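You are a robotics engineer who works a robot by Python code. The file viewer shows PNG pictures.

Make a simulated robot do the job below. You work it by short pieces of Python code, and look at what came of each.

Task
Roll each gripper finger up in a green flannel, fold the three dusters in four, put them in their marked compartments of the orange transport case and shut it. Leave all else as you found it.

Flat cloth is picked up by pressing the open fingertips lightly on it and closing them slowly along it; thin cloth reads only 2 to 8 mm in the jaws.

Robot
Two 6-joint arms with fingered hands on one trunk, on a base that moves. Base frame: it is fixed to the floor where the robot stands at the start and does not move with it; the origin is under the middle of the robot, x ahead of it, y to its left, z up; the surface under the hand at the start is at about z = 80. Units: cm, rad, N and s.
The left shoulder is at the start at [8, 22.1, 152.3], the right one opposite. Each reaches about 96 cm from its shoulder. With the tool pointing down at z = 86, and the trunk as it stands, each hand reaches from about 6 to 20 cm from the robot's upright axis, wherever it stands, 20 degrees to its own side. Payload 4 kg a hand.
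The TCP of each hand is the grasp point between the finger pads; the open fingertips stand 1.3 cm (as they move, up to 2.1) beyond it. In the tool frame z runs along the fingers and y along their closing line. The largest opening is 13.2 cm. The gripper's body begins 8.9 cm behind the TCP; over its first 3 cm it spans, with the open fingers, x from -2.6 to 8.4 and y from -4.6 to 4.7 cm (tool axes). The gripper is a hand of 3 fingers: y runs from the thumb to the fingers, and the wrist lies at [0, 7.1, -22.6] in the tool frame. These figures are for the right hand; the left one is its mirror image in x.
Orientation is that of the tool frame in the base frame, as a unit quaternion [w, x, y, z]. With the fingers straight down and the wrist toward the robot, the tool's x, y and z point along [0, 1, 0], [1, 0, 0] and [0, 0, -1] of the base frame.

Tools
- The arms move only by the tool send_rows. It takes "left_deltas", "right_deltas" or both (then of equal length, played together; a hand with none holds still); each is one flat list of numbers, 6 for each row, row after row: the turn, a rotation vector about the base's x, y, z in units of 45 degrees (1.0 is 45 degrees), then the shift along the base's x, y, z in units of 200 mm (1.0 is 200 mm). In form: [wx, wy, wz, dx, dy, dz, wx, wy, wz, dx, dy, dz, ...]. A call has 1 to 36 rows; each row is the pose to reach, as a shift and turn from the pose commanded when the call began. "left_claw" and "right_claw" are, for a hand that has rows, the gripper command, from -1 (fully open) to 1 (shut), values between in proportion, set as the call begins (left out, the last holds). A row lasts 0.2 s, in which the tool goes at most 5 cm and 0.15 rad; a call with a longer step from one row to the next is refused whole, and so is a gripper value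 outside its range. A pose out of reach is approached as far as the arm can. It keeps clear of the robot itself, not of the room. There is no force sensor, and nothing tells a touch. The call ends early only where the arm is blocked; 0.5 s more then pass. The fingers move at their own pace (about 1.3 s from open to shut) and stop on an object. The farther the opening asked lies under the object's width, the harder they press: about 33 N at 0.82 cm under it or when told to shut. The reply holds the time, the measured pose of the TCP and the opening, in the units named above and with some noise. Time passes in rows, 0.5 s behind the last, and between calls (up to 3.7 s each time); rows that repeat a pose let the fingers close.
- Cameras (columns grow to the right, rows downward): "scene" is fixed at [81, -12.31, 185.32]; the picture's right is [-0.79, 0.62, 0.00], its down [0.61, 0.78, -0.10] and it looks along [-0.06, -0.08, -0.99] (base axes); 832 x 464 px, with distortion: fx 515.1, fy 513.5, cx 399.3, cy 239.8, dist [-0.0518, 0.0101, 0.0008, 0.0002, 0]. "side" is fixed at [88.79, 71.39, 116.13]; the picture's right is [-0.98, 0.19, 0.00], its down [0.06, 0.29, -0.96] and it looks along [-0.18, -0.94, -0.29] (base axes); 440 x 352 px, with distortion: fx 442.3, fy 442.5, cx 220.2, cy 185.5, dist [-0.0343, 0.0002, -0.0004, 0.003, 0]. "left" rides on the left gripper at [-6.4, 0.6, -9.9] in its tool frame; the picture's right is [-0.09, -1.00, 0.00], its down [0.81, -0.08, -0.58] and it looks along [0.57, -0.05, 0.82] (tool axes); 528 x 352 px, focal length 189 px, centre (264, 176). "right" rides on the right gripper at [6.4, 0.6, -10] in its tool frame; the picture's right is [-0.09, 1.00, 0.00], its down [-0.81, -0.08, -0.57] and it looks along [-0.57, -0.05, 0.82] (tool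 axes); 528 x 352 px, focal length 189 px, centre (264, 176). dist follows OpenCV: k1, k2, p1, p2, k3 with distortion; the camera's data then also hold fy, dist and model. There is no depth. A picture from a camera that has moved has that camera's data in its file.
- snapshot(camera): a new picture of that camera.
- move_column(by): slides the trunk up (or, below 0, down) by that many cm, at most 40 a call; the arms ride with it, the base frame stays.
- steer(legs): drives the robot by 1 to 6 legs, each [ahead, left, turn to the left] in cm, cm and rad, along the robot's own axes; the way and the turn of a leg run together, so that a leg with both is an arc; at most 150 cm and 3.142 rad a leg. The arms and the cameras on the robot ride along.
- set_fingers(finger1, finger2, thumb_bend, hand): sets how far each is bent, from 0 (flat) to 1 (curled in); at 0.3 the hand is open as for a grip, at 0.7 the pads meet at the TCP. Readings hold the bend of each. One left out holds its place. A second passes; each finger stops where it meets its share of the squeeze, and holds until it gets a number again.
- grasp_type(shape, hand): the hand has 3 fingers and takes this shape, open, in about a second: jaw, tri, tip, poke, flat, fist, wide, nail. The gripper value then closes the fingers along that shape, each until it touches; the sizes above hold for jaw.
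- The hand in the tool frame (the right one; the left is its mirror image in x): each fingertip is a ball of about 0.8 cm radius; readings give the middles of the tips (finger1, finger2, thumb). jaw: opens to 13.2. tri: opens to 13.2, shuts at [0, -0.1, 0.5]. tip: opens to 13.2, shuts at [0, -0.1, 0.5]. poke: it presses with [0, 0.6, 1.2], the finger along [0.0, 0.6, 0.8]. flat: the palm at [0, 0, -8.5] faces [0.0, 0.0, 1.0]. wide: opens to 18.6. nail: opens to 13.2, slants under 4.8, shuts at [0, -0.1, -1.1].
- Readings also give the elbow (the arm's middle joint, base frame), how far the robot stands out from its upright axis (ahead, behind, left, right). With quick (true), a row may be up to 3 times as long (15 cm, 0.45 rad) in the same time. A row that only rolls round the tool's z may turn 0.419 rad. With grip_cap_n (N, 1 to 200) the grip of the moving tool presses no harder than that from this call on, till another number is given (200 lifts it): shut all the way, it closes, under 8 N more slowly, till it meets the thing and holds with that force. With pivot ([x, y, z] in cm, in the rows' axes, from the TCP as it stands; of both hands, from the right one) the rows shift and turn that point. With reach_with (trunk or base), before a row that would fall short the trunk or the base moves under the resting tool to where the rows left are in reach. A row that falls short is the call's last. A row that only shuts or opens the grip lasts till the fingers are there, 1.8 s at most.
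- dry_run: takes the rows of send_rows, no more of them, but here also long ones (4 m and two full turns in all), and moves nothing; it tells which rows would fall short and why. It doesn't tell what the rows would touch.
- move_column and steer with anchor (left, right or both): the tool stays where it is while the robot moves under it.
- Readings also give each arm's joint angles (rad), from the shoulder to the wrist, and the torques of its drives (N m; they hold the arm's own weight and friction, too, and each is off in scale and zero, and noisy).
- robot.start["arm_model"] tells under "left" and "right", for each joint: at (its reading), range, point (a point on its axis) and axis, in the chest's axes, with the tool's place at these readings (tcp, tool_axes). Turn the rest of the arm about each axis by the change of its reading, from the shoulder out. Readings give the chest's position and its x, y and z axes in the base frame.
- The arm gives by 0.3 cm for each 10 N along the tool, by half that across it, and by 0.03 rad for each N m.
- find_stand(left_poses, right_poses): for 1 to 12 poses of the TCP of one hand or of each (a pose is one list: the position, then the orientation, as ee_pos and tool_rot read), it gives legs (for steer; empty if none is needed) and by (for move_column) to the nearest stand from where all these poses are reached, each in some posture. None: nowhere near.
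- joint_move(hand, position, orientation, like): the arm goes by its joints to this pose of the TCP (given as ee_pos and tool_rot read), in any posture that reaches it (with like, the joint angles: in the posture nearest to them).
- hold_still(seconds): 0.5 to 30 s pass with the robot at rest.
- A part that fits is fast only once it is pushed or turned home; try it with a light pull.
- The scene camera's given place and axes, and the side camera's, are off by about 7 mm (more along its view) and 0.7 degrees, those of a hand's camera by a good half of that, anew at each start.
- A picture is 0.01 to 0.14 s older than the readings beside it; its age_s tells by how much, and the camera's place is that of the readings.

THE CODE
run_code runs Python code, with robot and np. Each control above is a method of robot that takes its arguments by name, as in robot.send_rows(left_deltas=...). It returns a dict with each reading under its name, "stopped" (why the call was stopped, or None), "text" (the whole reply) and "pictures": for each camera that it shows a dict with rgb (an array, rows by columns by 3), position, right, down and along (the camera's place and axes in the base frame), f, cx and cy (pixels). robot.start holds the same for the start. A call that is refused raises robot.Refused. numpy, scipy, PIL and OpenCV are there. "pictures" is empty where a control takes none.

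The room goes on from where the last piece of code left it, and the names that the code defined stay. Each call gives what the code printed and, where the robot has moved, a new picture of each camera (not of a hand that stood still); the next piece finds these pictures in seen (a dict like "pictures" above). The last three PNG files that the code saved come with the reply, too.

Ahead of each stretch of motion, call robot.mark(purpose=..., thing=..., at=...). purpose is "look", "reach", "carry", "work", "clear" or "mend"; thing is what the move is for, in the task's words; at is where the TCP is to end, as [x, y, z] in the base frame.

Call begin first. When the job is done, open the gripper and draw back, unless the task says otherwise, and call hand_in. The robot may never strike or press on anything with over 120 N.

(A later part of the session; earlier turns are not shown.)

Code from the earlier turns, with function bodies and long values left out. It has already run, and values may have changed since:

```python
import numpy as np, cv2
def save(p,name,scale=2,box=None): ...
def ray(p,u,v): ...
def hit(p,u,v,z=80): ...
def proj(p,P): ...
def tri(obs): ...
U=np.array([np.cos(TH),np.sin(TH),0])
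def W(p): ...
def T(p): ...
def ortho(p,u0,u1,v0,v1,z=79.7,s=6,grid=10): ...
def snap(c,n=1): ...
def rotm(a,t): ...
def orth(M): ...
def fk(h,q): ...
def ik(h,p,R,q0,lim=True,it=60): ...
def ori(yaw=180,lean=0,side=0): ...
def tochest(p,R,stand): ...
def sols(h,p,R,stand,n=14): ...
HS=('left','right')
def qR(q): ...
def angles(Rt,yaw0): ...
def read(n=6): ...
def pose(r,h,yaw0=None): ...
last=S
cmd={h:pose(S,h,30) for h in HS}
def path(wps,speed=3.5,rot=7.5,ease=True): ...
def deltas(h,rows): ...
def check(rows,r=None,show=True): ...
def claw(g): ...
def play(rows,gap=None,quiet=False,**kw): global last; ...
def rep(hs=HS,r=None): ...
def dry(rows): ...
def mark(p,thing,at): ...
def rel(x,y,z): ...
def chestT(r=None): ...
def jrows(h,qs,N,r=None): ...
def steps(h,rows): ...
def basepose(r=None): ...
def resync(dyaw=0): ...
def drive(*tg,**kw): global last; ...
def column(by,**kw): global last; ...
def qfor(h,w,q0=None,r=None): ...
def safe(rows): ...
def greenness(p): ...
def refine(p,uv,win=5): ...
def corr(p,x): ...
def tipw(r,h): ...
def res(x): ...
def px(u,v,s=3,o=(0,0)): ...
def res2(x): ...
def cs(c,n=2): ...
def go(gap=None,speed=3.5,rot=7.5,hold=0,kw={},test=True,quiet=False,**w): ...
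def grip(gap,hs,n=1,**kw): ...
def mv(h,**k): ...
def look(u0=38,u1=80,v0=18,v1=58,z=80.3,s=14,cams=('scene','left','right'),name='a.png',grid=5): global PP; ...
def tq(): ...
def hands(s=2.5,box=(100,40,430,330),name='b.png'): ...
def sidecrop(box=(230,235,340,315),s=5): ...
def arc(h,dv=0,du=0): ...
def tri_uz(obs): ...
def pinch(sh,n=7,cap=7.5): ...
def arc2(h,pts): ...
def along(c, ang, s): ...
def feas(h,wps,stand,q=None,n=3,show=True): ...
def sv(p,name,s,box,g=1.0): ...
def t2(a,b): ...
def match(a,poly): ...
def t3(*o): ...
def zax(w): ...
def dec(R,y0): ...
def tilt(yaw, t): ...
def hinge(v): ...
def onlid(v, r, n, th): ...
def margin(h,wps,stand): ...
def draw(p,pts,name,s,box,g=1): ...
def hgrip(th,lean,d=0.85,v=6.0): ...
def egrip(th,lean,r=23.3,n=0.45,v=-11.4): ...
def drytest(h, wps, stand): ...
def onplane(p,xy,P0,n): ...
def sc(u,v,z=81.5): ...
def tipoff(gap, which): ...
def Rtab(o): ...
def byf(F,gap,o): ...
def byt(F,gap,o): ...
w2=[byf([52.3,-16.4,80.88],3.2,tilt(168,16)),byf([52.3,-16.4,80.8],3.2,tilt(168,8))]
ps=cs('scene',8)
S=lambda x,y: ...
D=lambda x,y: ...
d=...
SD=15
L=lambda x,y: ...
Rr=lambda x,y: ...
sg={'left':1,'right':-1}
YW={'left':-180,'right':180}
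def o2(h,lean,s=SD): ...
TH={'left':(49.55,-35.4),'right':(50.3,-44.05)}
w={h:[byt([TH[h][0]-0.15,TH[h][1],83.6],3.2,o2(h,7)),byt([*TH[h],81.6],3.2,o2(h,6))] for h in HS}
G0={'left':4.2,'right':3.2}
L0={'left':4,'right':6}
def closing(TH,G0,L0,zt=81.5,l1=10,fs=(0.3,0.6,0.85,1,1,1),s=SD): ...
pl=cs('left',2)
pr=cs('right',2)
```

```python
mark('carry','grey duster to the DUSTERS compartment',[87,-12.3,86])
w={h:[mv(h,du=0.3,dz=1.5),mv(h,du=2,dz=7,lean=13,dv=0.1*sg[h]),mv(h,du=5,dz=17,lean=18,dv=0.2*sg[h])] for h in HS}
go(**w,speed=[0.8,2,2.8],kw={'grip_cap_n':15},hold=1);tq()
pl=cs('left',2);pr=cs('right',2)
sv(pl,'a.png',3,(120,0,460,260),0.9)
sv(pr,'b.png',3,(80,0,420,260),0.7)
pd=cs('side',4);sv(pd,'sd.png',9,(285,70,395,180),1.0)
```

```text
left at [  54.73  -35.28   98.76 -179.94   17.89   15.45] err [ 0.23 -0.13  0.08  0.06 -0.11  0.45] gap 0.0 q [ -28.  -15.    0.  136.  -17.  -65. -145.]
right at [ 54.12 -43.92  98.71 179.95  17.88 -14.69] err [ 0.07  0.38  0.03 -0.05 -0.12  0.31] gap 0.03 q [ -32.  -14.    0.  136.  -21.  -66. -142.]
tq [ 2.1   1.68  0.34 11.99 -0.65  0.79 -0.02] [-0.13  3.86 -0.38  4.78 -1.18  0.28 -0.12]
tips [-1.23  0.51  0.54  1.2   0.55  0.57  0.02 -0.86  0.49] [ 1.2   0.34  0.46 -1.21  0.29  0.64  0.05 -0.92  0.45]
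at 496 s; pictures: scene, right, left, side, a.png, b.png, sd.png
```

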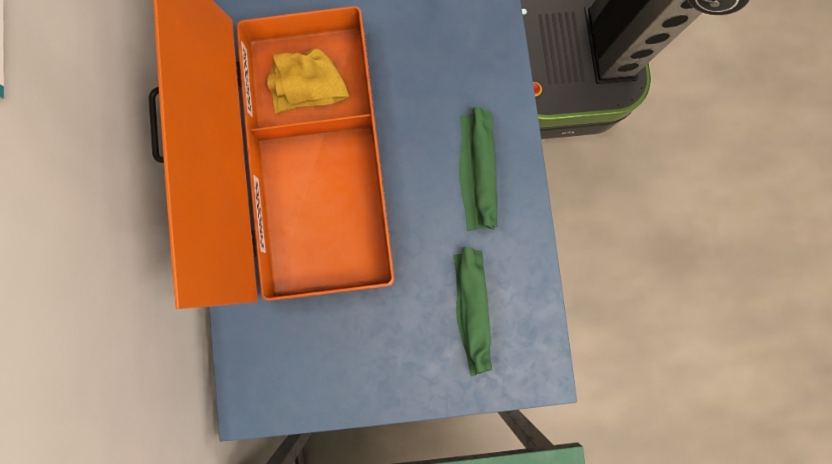

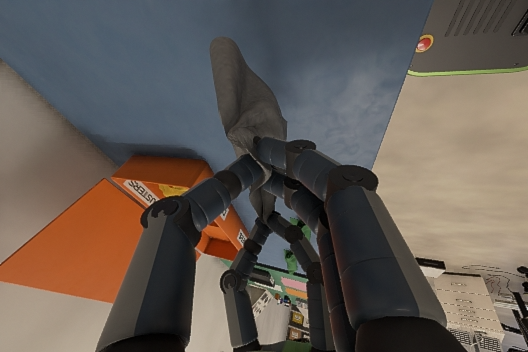

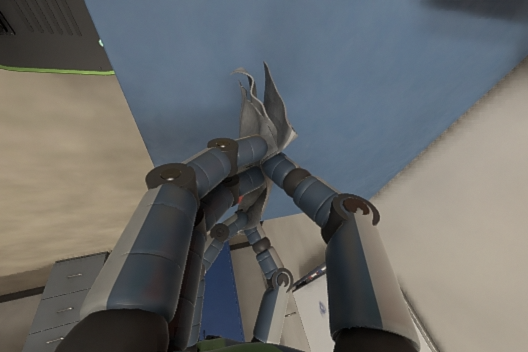

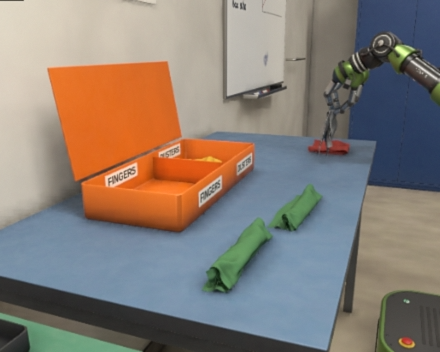

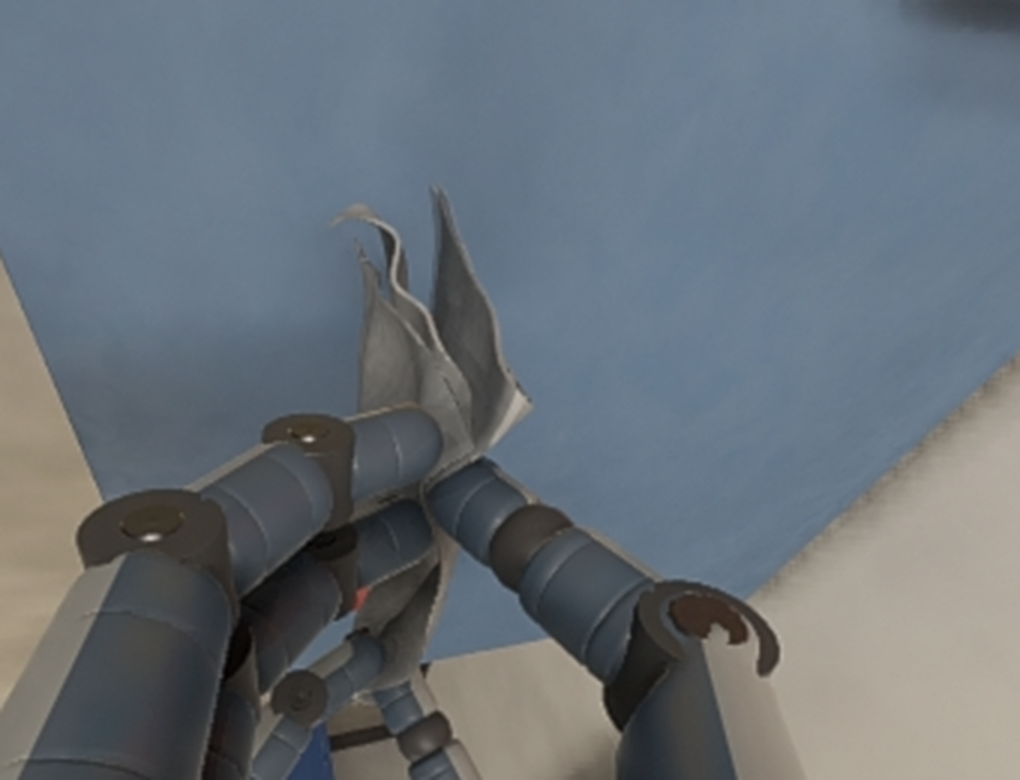

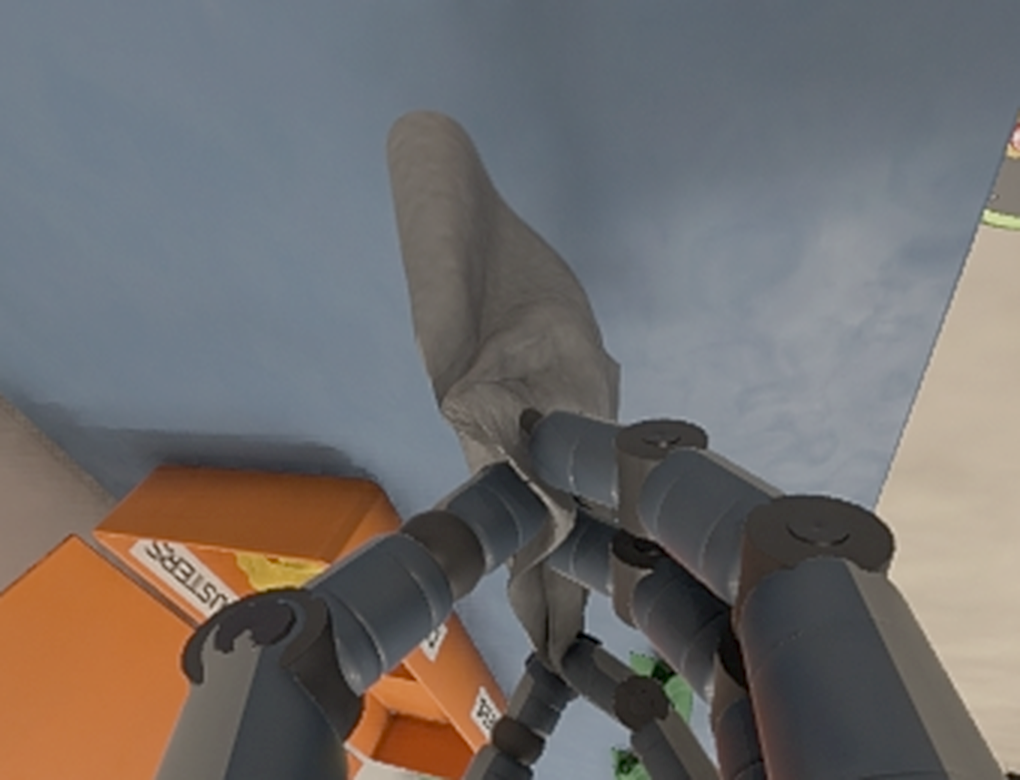

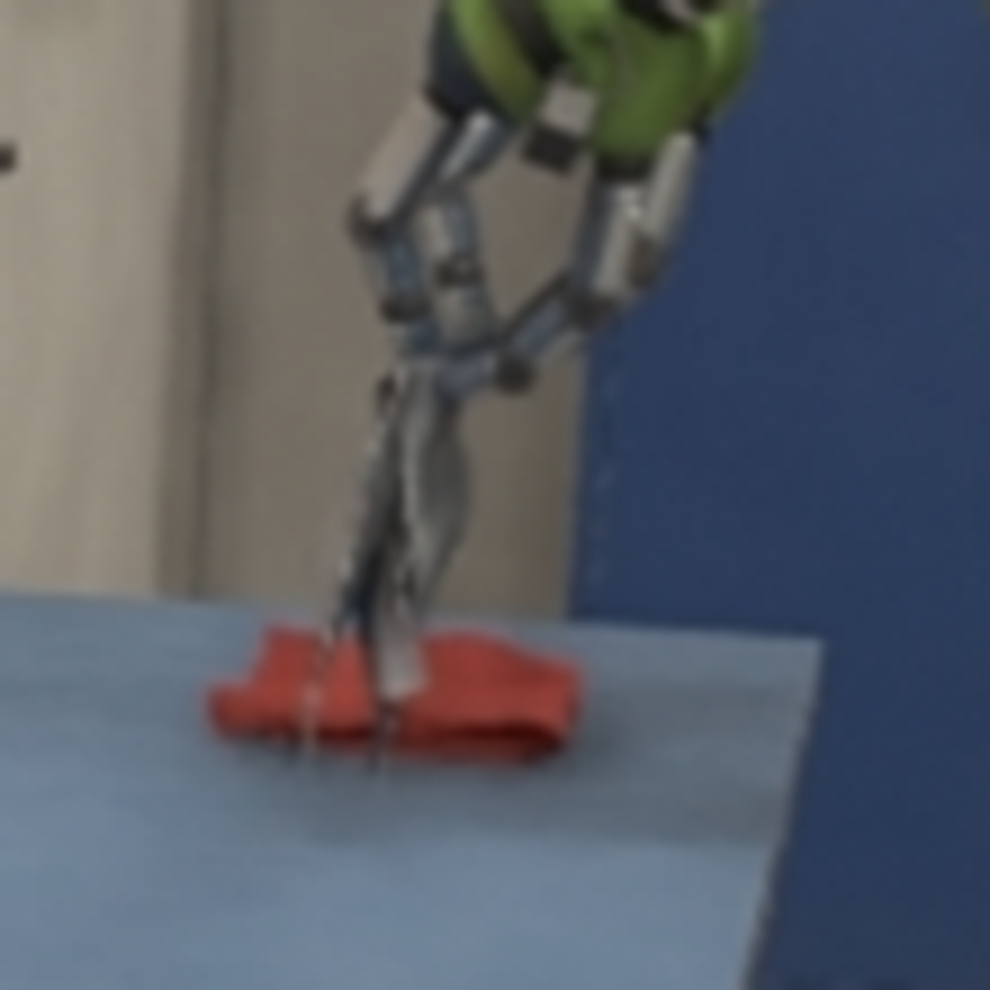

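```python
pl=cs('left',6);pr=cs('right',6);pd=cs('side',8)
sv(pl,'a.png',7,(205,45,325,215),1.0)
sv(pd,'sd.png',18,(305,100,355,162),0.9)
L=lambda x,y:(pl,*px(x,y,3,(120,0)));D=lambda x,y:(pd,*px(x,y,9,(285,70)));Rr=lambda x,y:(pr,*px(x,y,3,(80,0)))
print('top corner',t3(L(437,187),D(305,772)))
print('L3',t3(L(335,222),D(425,690)),'L4',t3(L(360,248),D(380,772)))
print('farO',t3(Rr(420,112),D(345,625)))
```

```text
top corner (array([ 58.92, -34.45,  83.91]), [0.13, 0.13])
L3 (array([ 54.72, -34.53,  87.18]), [0.05, 0.05]) L4 (array([ 56.44, -37.05,  83.5 ]), [0.04, 0.04])
farO (array([ 60.31, -48.6 ,  86.94]), [0.63, 0.63])
at 496 s; pictures: a.png, sd.png
```

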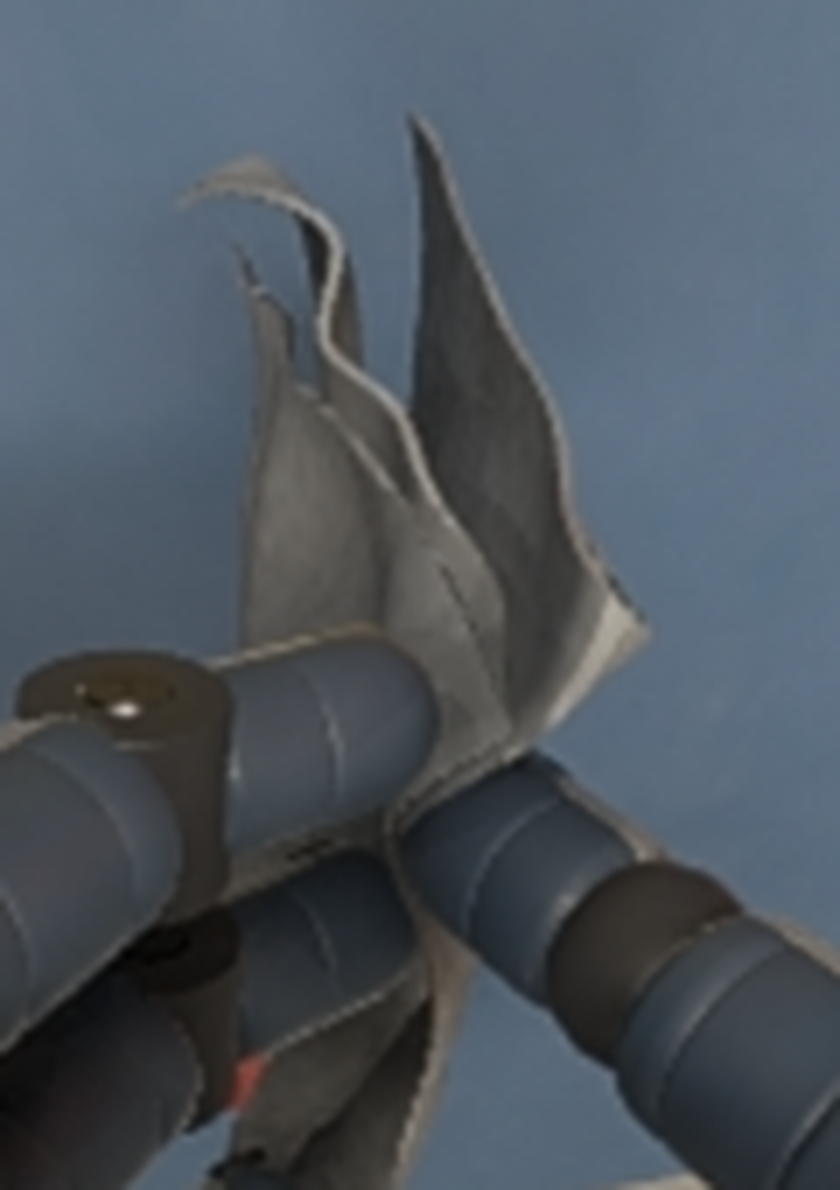

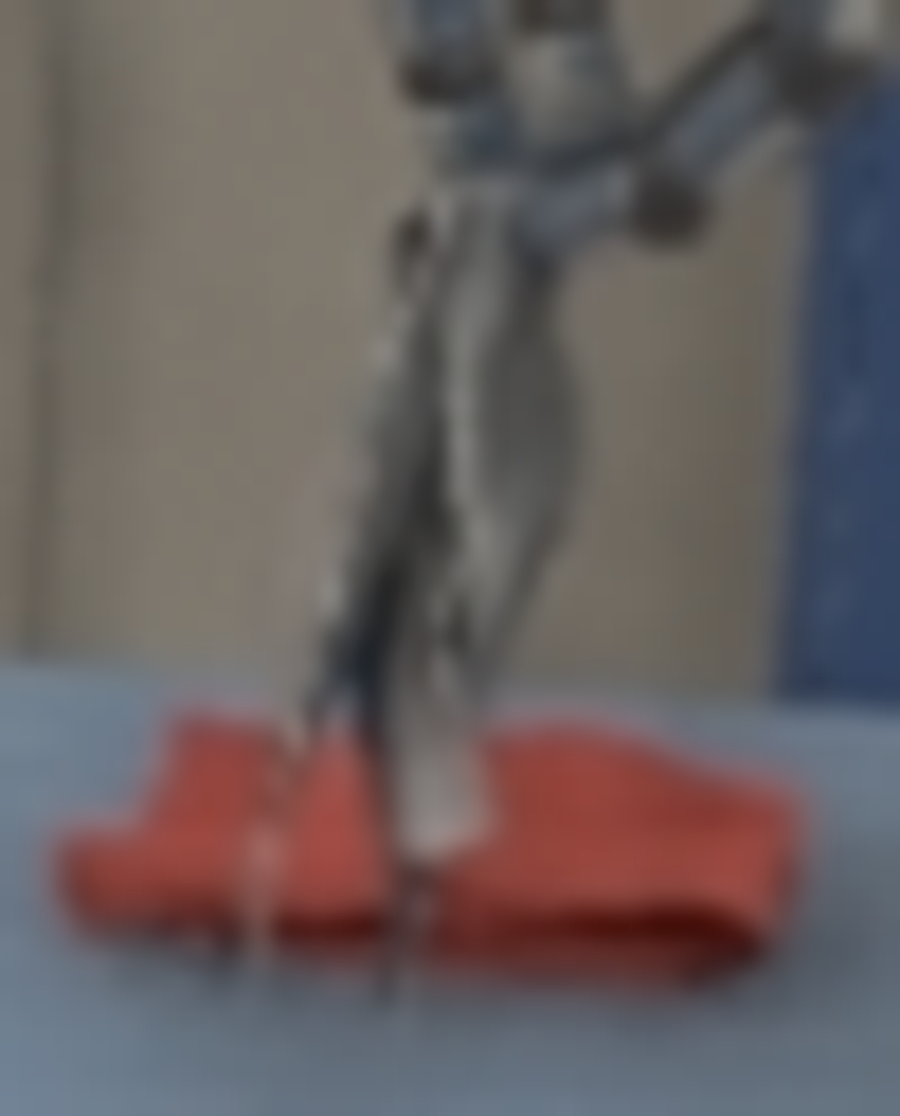

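```python
drive((14,-13.3))
d=(cmd['left'][1]-cmd['right'][1])/2;du=(cmd['left'][0]-cmd['right'][0])/2;print(d,du)
def pair(u,v,z,lean,d,du=0,s=SD,rot=0):
    return {h:[u+sg[h]*du,v+sg[h]*d,z,YW[h]+rot,lean,sg[h]*s] for h in HS}
def pairs(lst,d,du=0,s=SD,rot=0):
    P=[pair(*a,d,du,s,rot) for a in lst];return {h:[p[h] for p in P] for h in HS}
w=pairs([(64,-12.4,104.5,19),(78,-12.4,106,20),(91,-12.4,104.5,20),(95.3,-12.4,99.5,20)],d,0.05)
check(path(w,[3,3.2,3,2]))
w2=pairs([(95,-12.4,97,22),(93,-12.4,94,25),(89,-12.4,89.5,22),(85.2,-12.4,85.8,12)],d,0.05)
check({h:np.array(w[h]+w2[h]) for h in HS})
go(**w,speed=[3,3.2,3,2],hold=1)
ps=cs('scene',3);sv(ps,'sc.png',6,(215,0,385,140),0.8)
pd=cs('side',4); sv(pd,'sd.png',8,(130,70,260,185))
hands(s=1.6,box=(0,0,528,352))
```

```text
Traceback (most recent call last):
  File "code183", line 2, in <module>
    drive((14,-13.3))
    ~~~~~^^^^^^^^^^^^
  File "code12", line 8, in drive
    b=basepose();b0=b.copy();legs=[]
  File "code12", line 3, in basepose
    x,y,t=(r or last)['robot x, y, heading'];p=T([x,y,0]);return np.array([p[0],p[1],np.degrees(t-TH)])
                                                                                                ~^~~
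TypeError: unsupported operand type(s) for -: 'float' and 'dict'
at 496 s; pictures: none, as the robot has not moved
```

```python
THM=TH;TH=float(np.arctan2(U[1],U[0]));print(np.degrees(TH),basepose())
import types
mine={'L','S','D','Rr','R_','L_','R_2','o','w','b','e','n','d','A','p','t','s','q','r','wp','rows','P0','G0','L0','SD','sg','YW','X','st','ln','sd','nm','zc','oy','yl','ps','pr','pl','pd','sc','w1','w2','a','x','y','f','h','pts','yaw','o2','closing','byf','byt','tipoff','onplane','Rtab','TH'}
def names(c):
    s=set(c.co_names)
    for k in c.co_consts:
        if isinstance(k,types.CodeType):s|=names(k)
    return s
for k,fn in list(globals().items()):
    if isinstance(fn,types.FunctionType) and fn.__code__.co_filename.startswith('code'):
        i=int(fn.__code__.co_filename[4:])
        if i<137 and names(fn.__code__)&mine:print(k,i,names(fn.__code__)&mine)
```

```text
-32.3 [ 10.29 -40.63   0.16]
basepose 12 {'TH'}
t2 98 {'L', 'pr', 'pl', 'R_'}
at 496 s; pictures: none, as the robot has not moved
```

```python
drive((14,-13.3))
d=(cmd['left'][1]-cmd['right'][1])/2;du=(cmd['left'][0]-cmd['right'][0])/2;print(d,du)
def pair(u,v,z,lean,d,du=0,s=SD,rot=0):
    return {h:[u+sg[h]*du,v+sg[h]*d,z,YW[h]+rot,lean,sg[h]*s] for h in HS}
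def pairs(lst,d,du=0,s=SD,rot=0):
    P=[pair(*a,d,du,s,rot) for a in lst];return {h:[p[h] for p in P] for h in HS}
w=pairs([(64,-12.4,104.5,19),(78,-12.4,106,20),(91,-12.4,104.5,20),(95.3,-12.4,99.5,20)],d,0.05)
w2=pairs([(95,-12.4,97,22),(93,-12.4,94,25),(89,-12.4,89.5,22),(85.2,-12.4,85.8,12)],d,0.05)
check({h:np.array(w[h]+w2[h]) for h in HS})
go(**w,speed=[3,3.2,3,2],hold=1)
ps=cs('scene',3);sv(ps,'sc.png',6,(215,0,385,140),0.8)
pd=cs('side',4); sv(pd,'sd.png',8,(130,70,260,185))
hands(s=1.6,box=(0,0,528,352))
```

```text
[[3.745713155156368, 27.322055572785015, -0.002741348394168286]] None base [ 14.39 -13.01  -0.7 ]
left at [  58.81   -8.04   98.71 -180.65   17.69   15.75] err [0. 0. 0. 0. 0. 0.] gap 0.0 q [ -28.  -15.    0.  136.  -17.  -65. -145.]
right at [ 58.01 -16.94  98.7  179.6   17.89 -14.8 ] err [0. 0. 0. 0. 0. 0.] gap 0.03 q [ -32.  -14.    0.  136.  -21.  -66. -142.]
4.4514461365309685 0.3979350368634549
left 8 rows; err 0.01 at 0 qmin [ -24.   -2.    0.   66.  -14.  -74. -159.] qmax [ -11.   38.    0.  134.   -2.  -33. -151.] maxstep 29.0 elbow zmin 102.5 wrist umax 81.0
right 8 rows; err 0.01 at 3 qmin [ -26.   -1.    0.   64.  -15.  -74. -157.] qmax [ -13.   38.    0.  134.   -3.  -33. -150.] maxstep 29.0 elbow zmin 102.6 wrist umax 80.9
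wrist dist min 17.9
left at [  95.35   -8.1    99.57 -179.7    20.14   14.81] err [ 0.   -0.15  0.07  0.3   0.14 -0.19] gap 0.0 q [ -12.   36.    0.   70.   -5.  -45. -158.]
right at [ 95.27 -16.99  99.55 179.9   19.89 -14.95] err [ 0.02 -0.14  0.05 -0.1  -0.11  0.05] gap 0.03 q [ -13.   37.    0.   68.   -6.  -44. -157.]
at 503 s; pictures: scene, right, left, side, sc.png, sd.png, b.png
```

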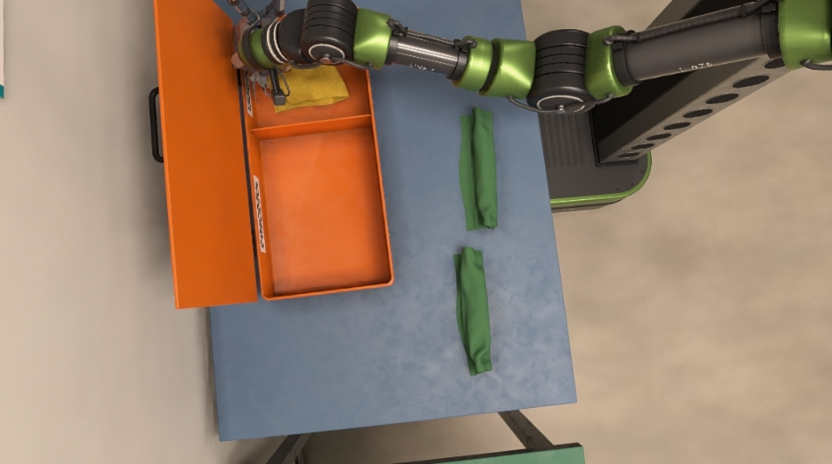

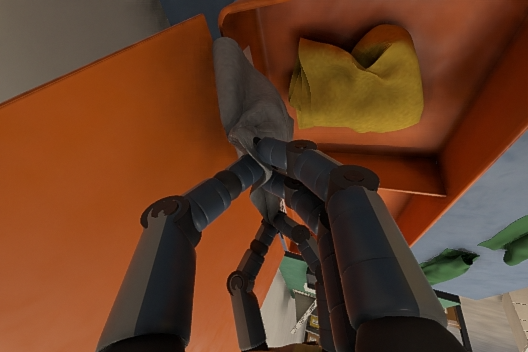

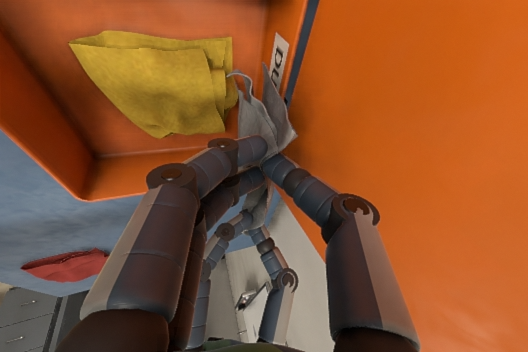

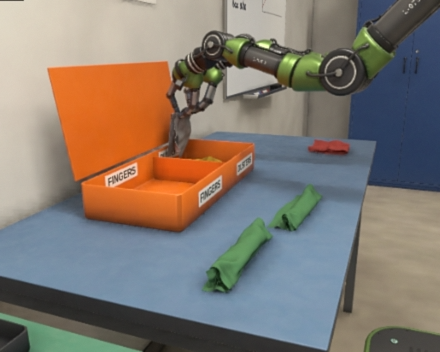

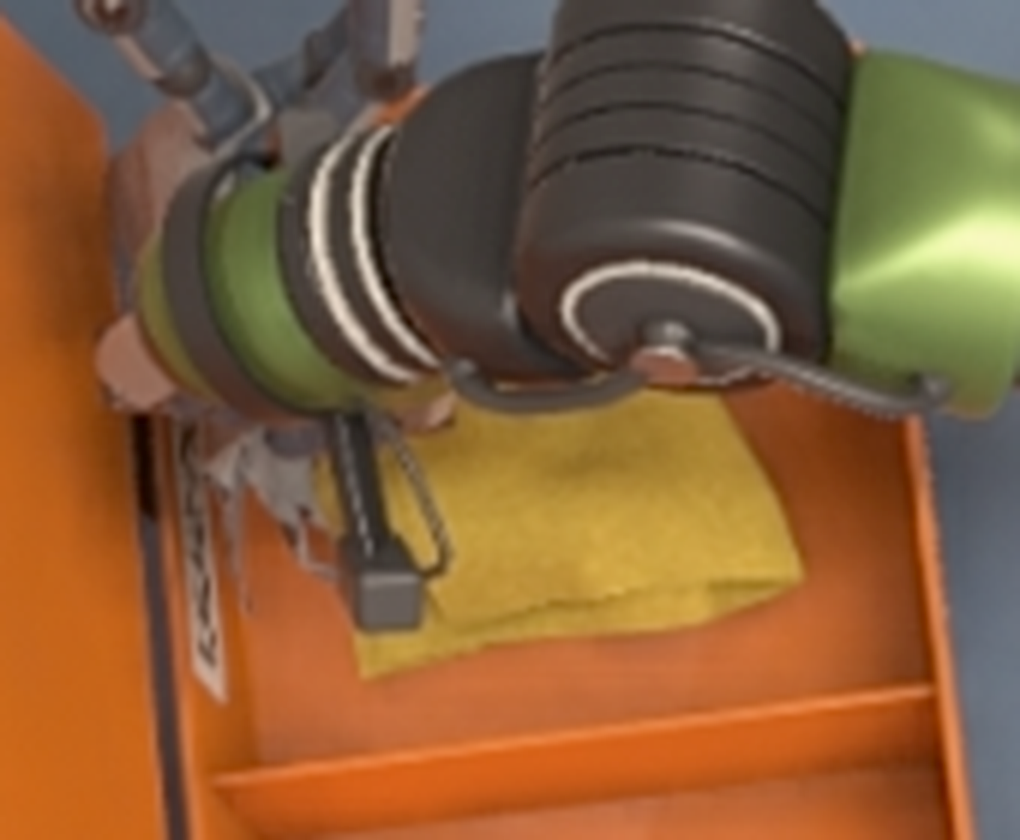

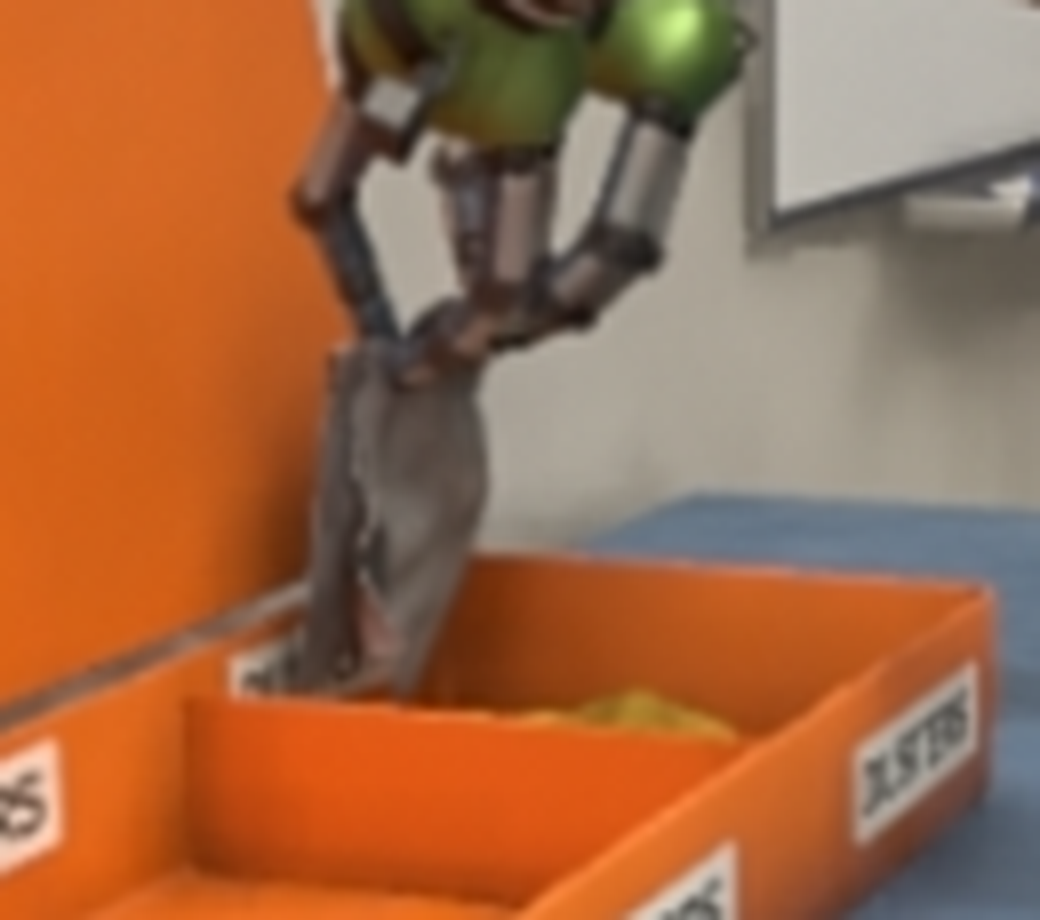

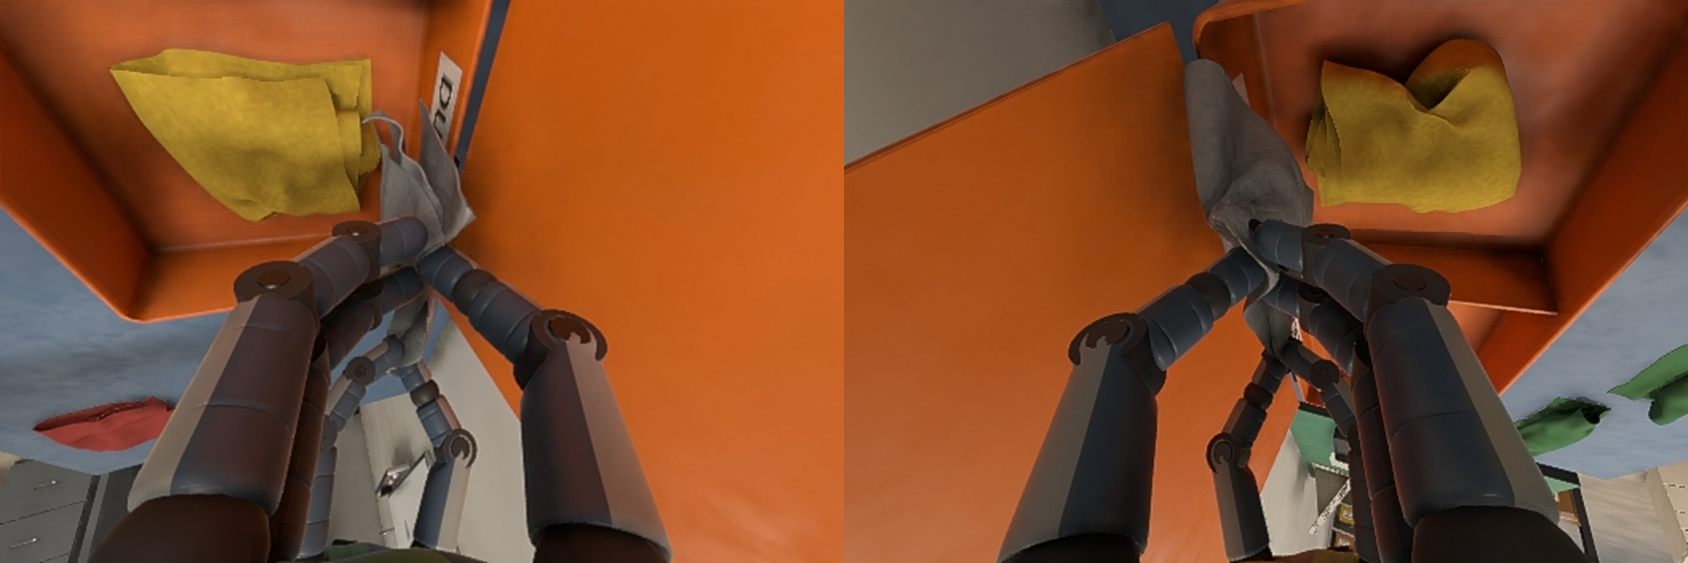

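```python
w2=pairs([(93.9,-11.9,98.4,20),(92.8,-11.8,95.8,22),(90.6,-11.8,92,24),(87.6,-11.8,88.5,20),(85.2,-11.8,86.0,11)],d,0.05)
go(**w2,speed=1.8,hold=1);tq()
ps=cs('scene',3);sv(ps,'sc.png',6,(215,0,385,140),0.8)
pd=cs('side',4); sv(pd,'sd.png',8,(150,90,280,185))
hands(s=1.6,box=(0,0,528,352))
```

```text
left at [  85.05   -7.68   86.11 -180.06   11.2    14.86] err [-0.2  -0.33  0.11 -0.06  0.2  -0.14] gap 0.0 q [ -12.   22.    0.   73.   -1.  -43. -160.]
right at [ 85.1  -16.41  86.   180.11  11.2  -14.81] err [-0.05 -0.16  0.    0.11  0.2   0.19] gap 0.03 q [ -15.   24.    0.   71.   -4.  -42. -157.]
tq [ 1.4  11.49  0.15 12.15 -0.08  0.79  0.12] [ 0.   17.61 -0.43  5.01 -0.37  0.49  0.  ]
tips [-1.23  0.6   0.61  1.2   0.55  0.57  0.02 -0.86  0.49] [ 1.2   0.34  0.46 -1.23  0.37  0.66  0.05 -0.92  0.45]
at 506 s; pictures: scene, right, left, side, sc.png, sd.png, b.png
```

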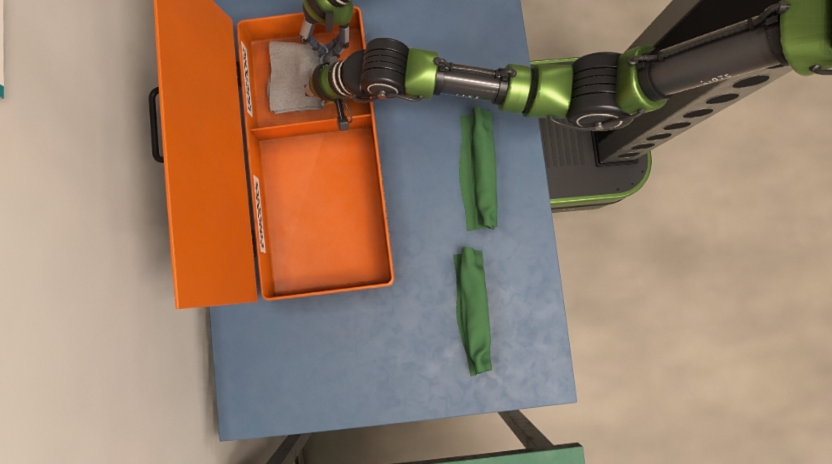

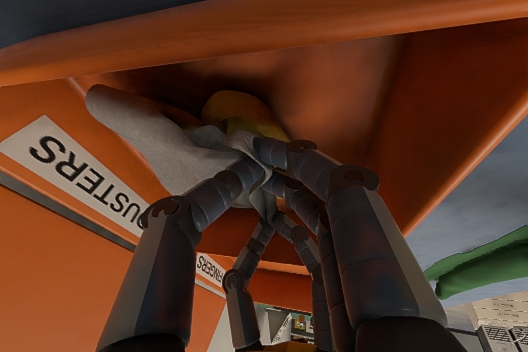

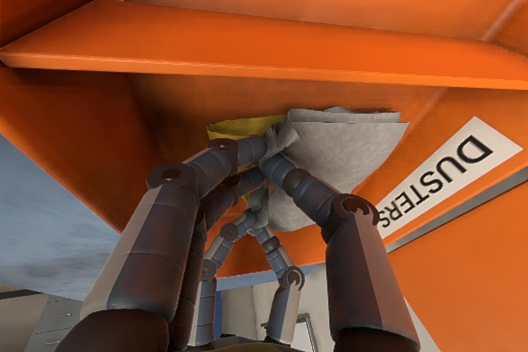

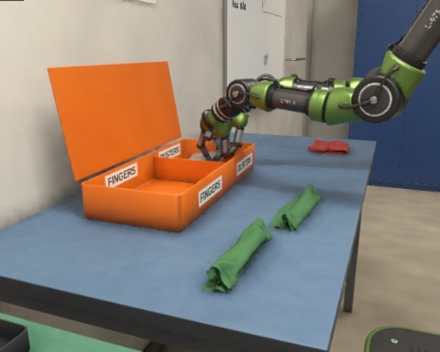

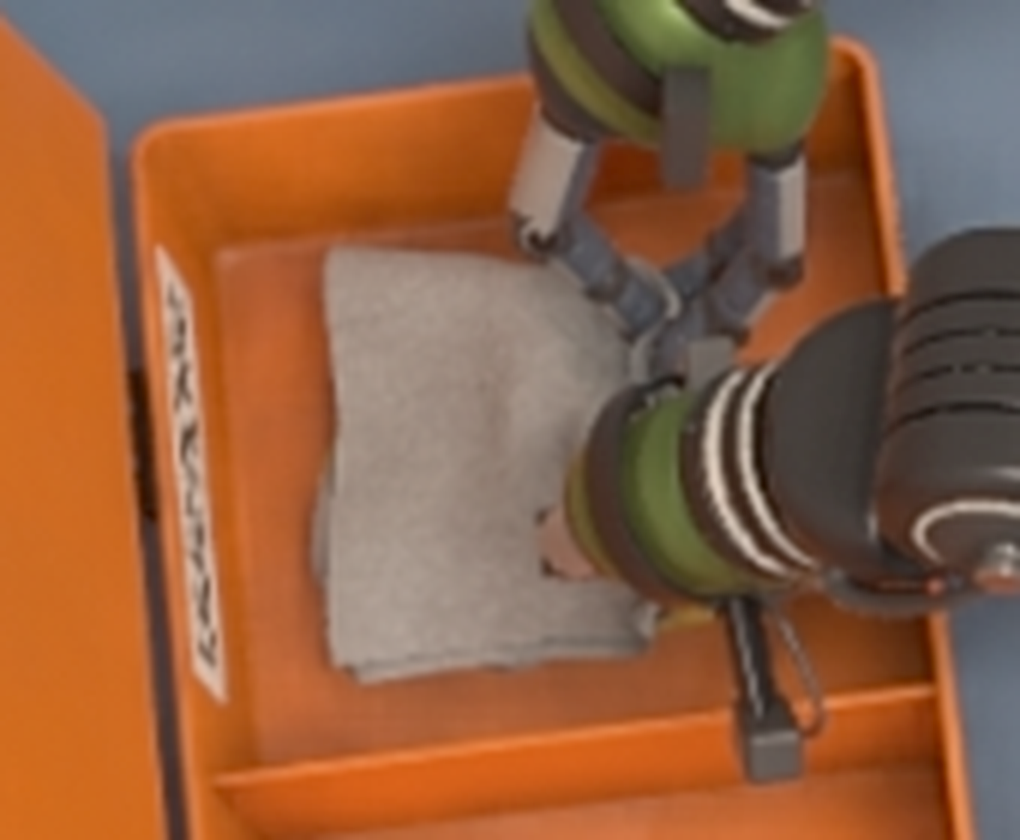

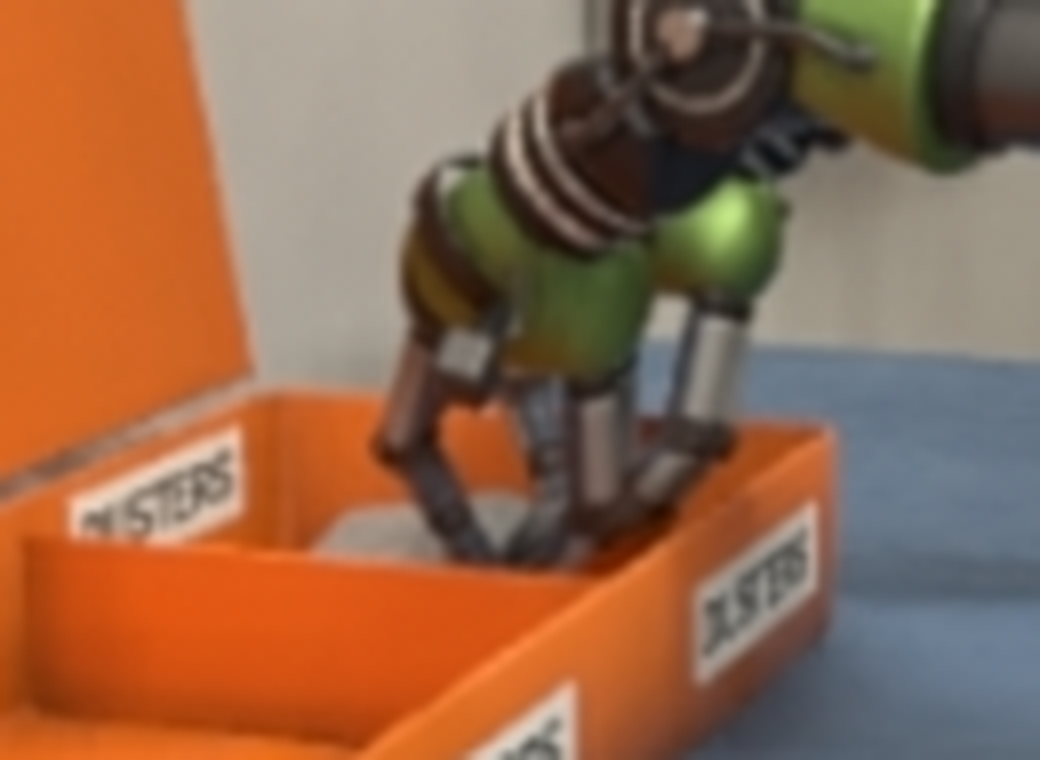

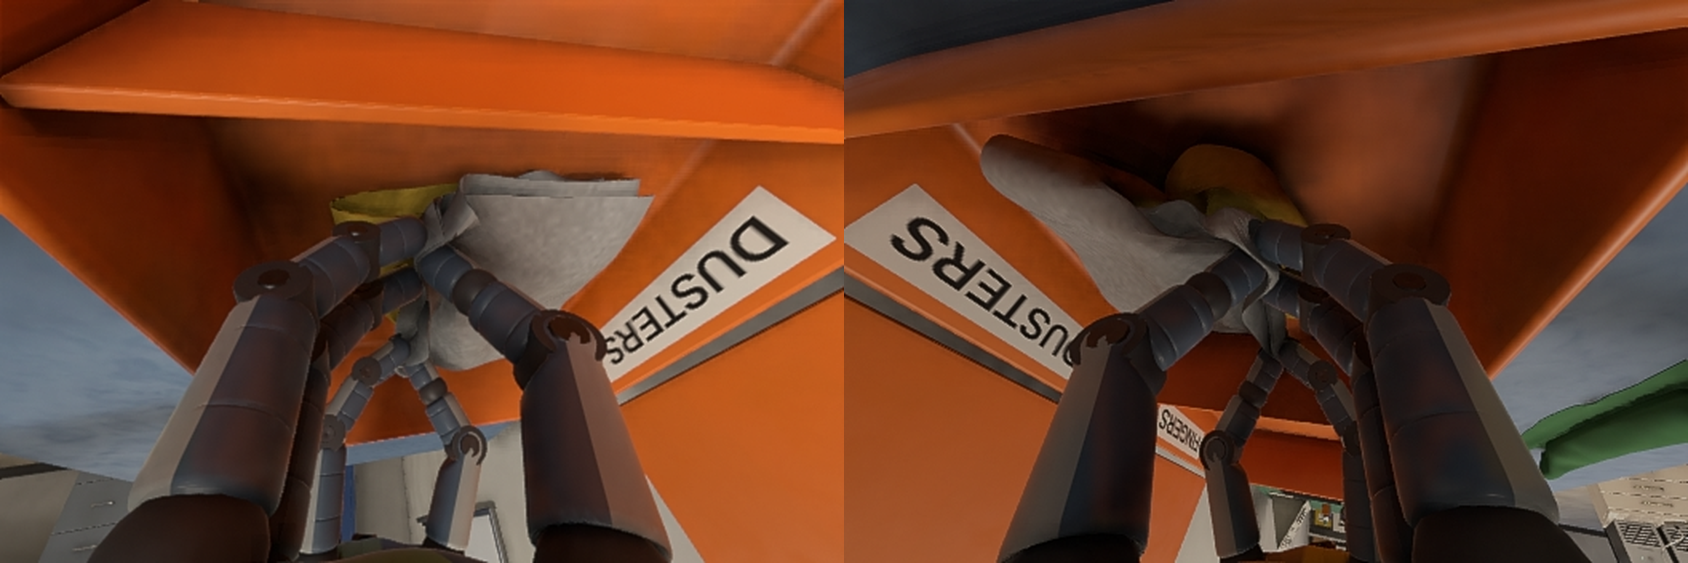

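```python
go(**pairs([(85.1,-11.8,85.2,8)],d,0.05),speed=0.8,quiet=True)
mark('clear','grey duster',[62,-12,97])
w2=pairs([(85.1,-11.8,85.2,6),(84.5,-11.8,85.8,1),(84.2,-11.8,88.5,0),(83,-11.8,94,5),(74,-11.8,97,9),(60,-11.8,96,10)],d+0.2,0.05)
check(path(w2,[0.3,0.8,1.5,3,3.5,4]))
go(**w2,speed=[0.3,0.8,1.5,3,3.5,4],rot=5,gap=3.2)
ps=cs('scene',4);sv(ps,'sc.png',9,(235,10,375,130),1.0)
pd=cs('side',4); sv(pd,'sd.png',10,(160,120,260,185))
hands(s=1.6,box=(0,0,528,352))
```

```text
left 13 rows; err 0.0 at 11 qmin [ -21.  -10.    0.   66.   -8.  -70. -165.] qmax [ -10.   29.    0.  130.    5.  -45. -152.] maxstep 10.0 elbow zmin 102.3 wrist umax 77.2
right 13 rows; err 0.0 at 11 qmin [ -27.   -8.    0.   63.  -12.  -70. -162.] qmax [ -14.   30.    0.  128.    3.  -44. -148.] maxstep 10.0 elbow zmin 102.3 wrist umax 77.1
wrist dist min 20.2
left at [  59.87   -7.43   96.02 -179.79    9.84   14.98] err [-0.18 -0.28  0.02  0.21 -0.16 -0.02] gap 3.17 q [ -22.  -10.    0.  131.   -9.  -69. -151.]
right at [ 59.97 -16.54  96.01 179.99   9.91 -14.83] err [ 0.02 -0.08  0.01 -0.01 -0.09  0.17] gap 3.21 q [ -27.   -8.    0.  129.  -12.  -70. -148.]
at 510 s; pictures: scene, right, left, side, sc.png, sd.png, b.png
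```

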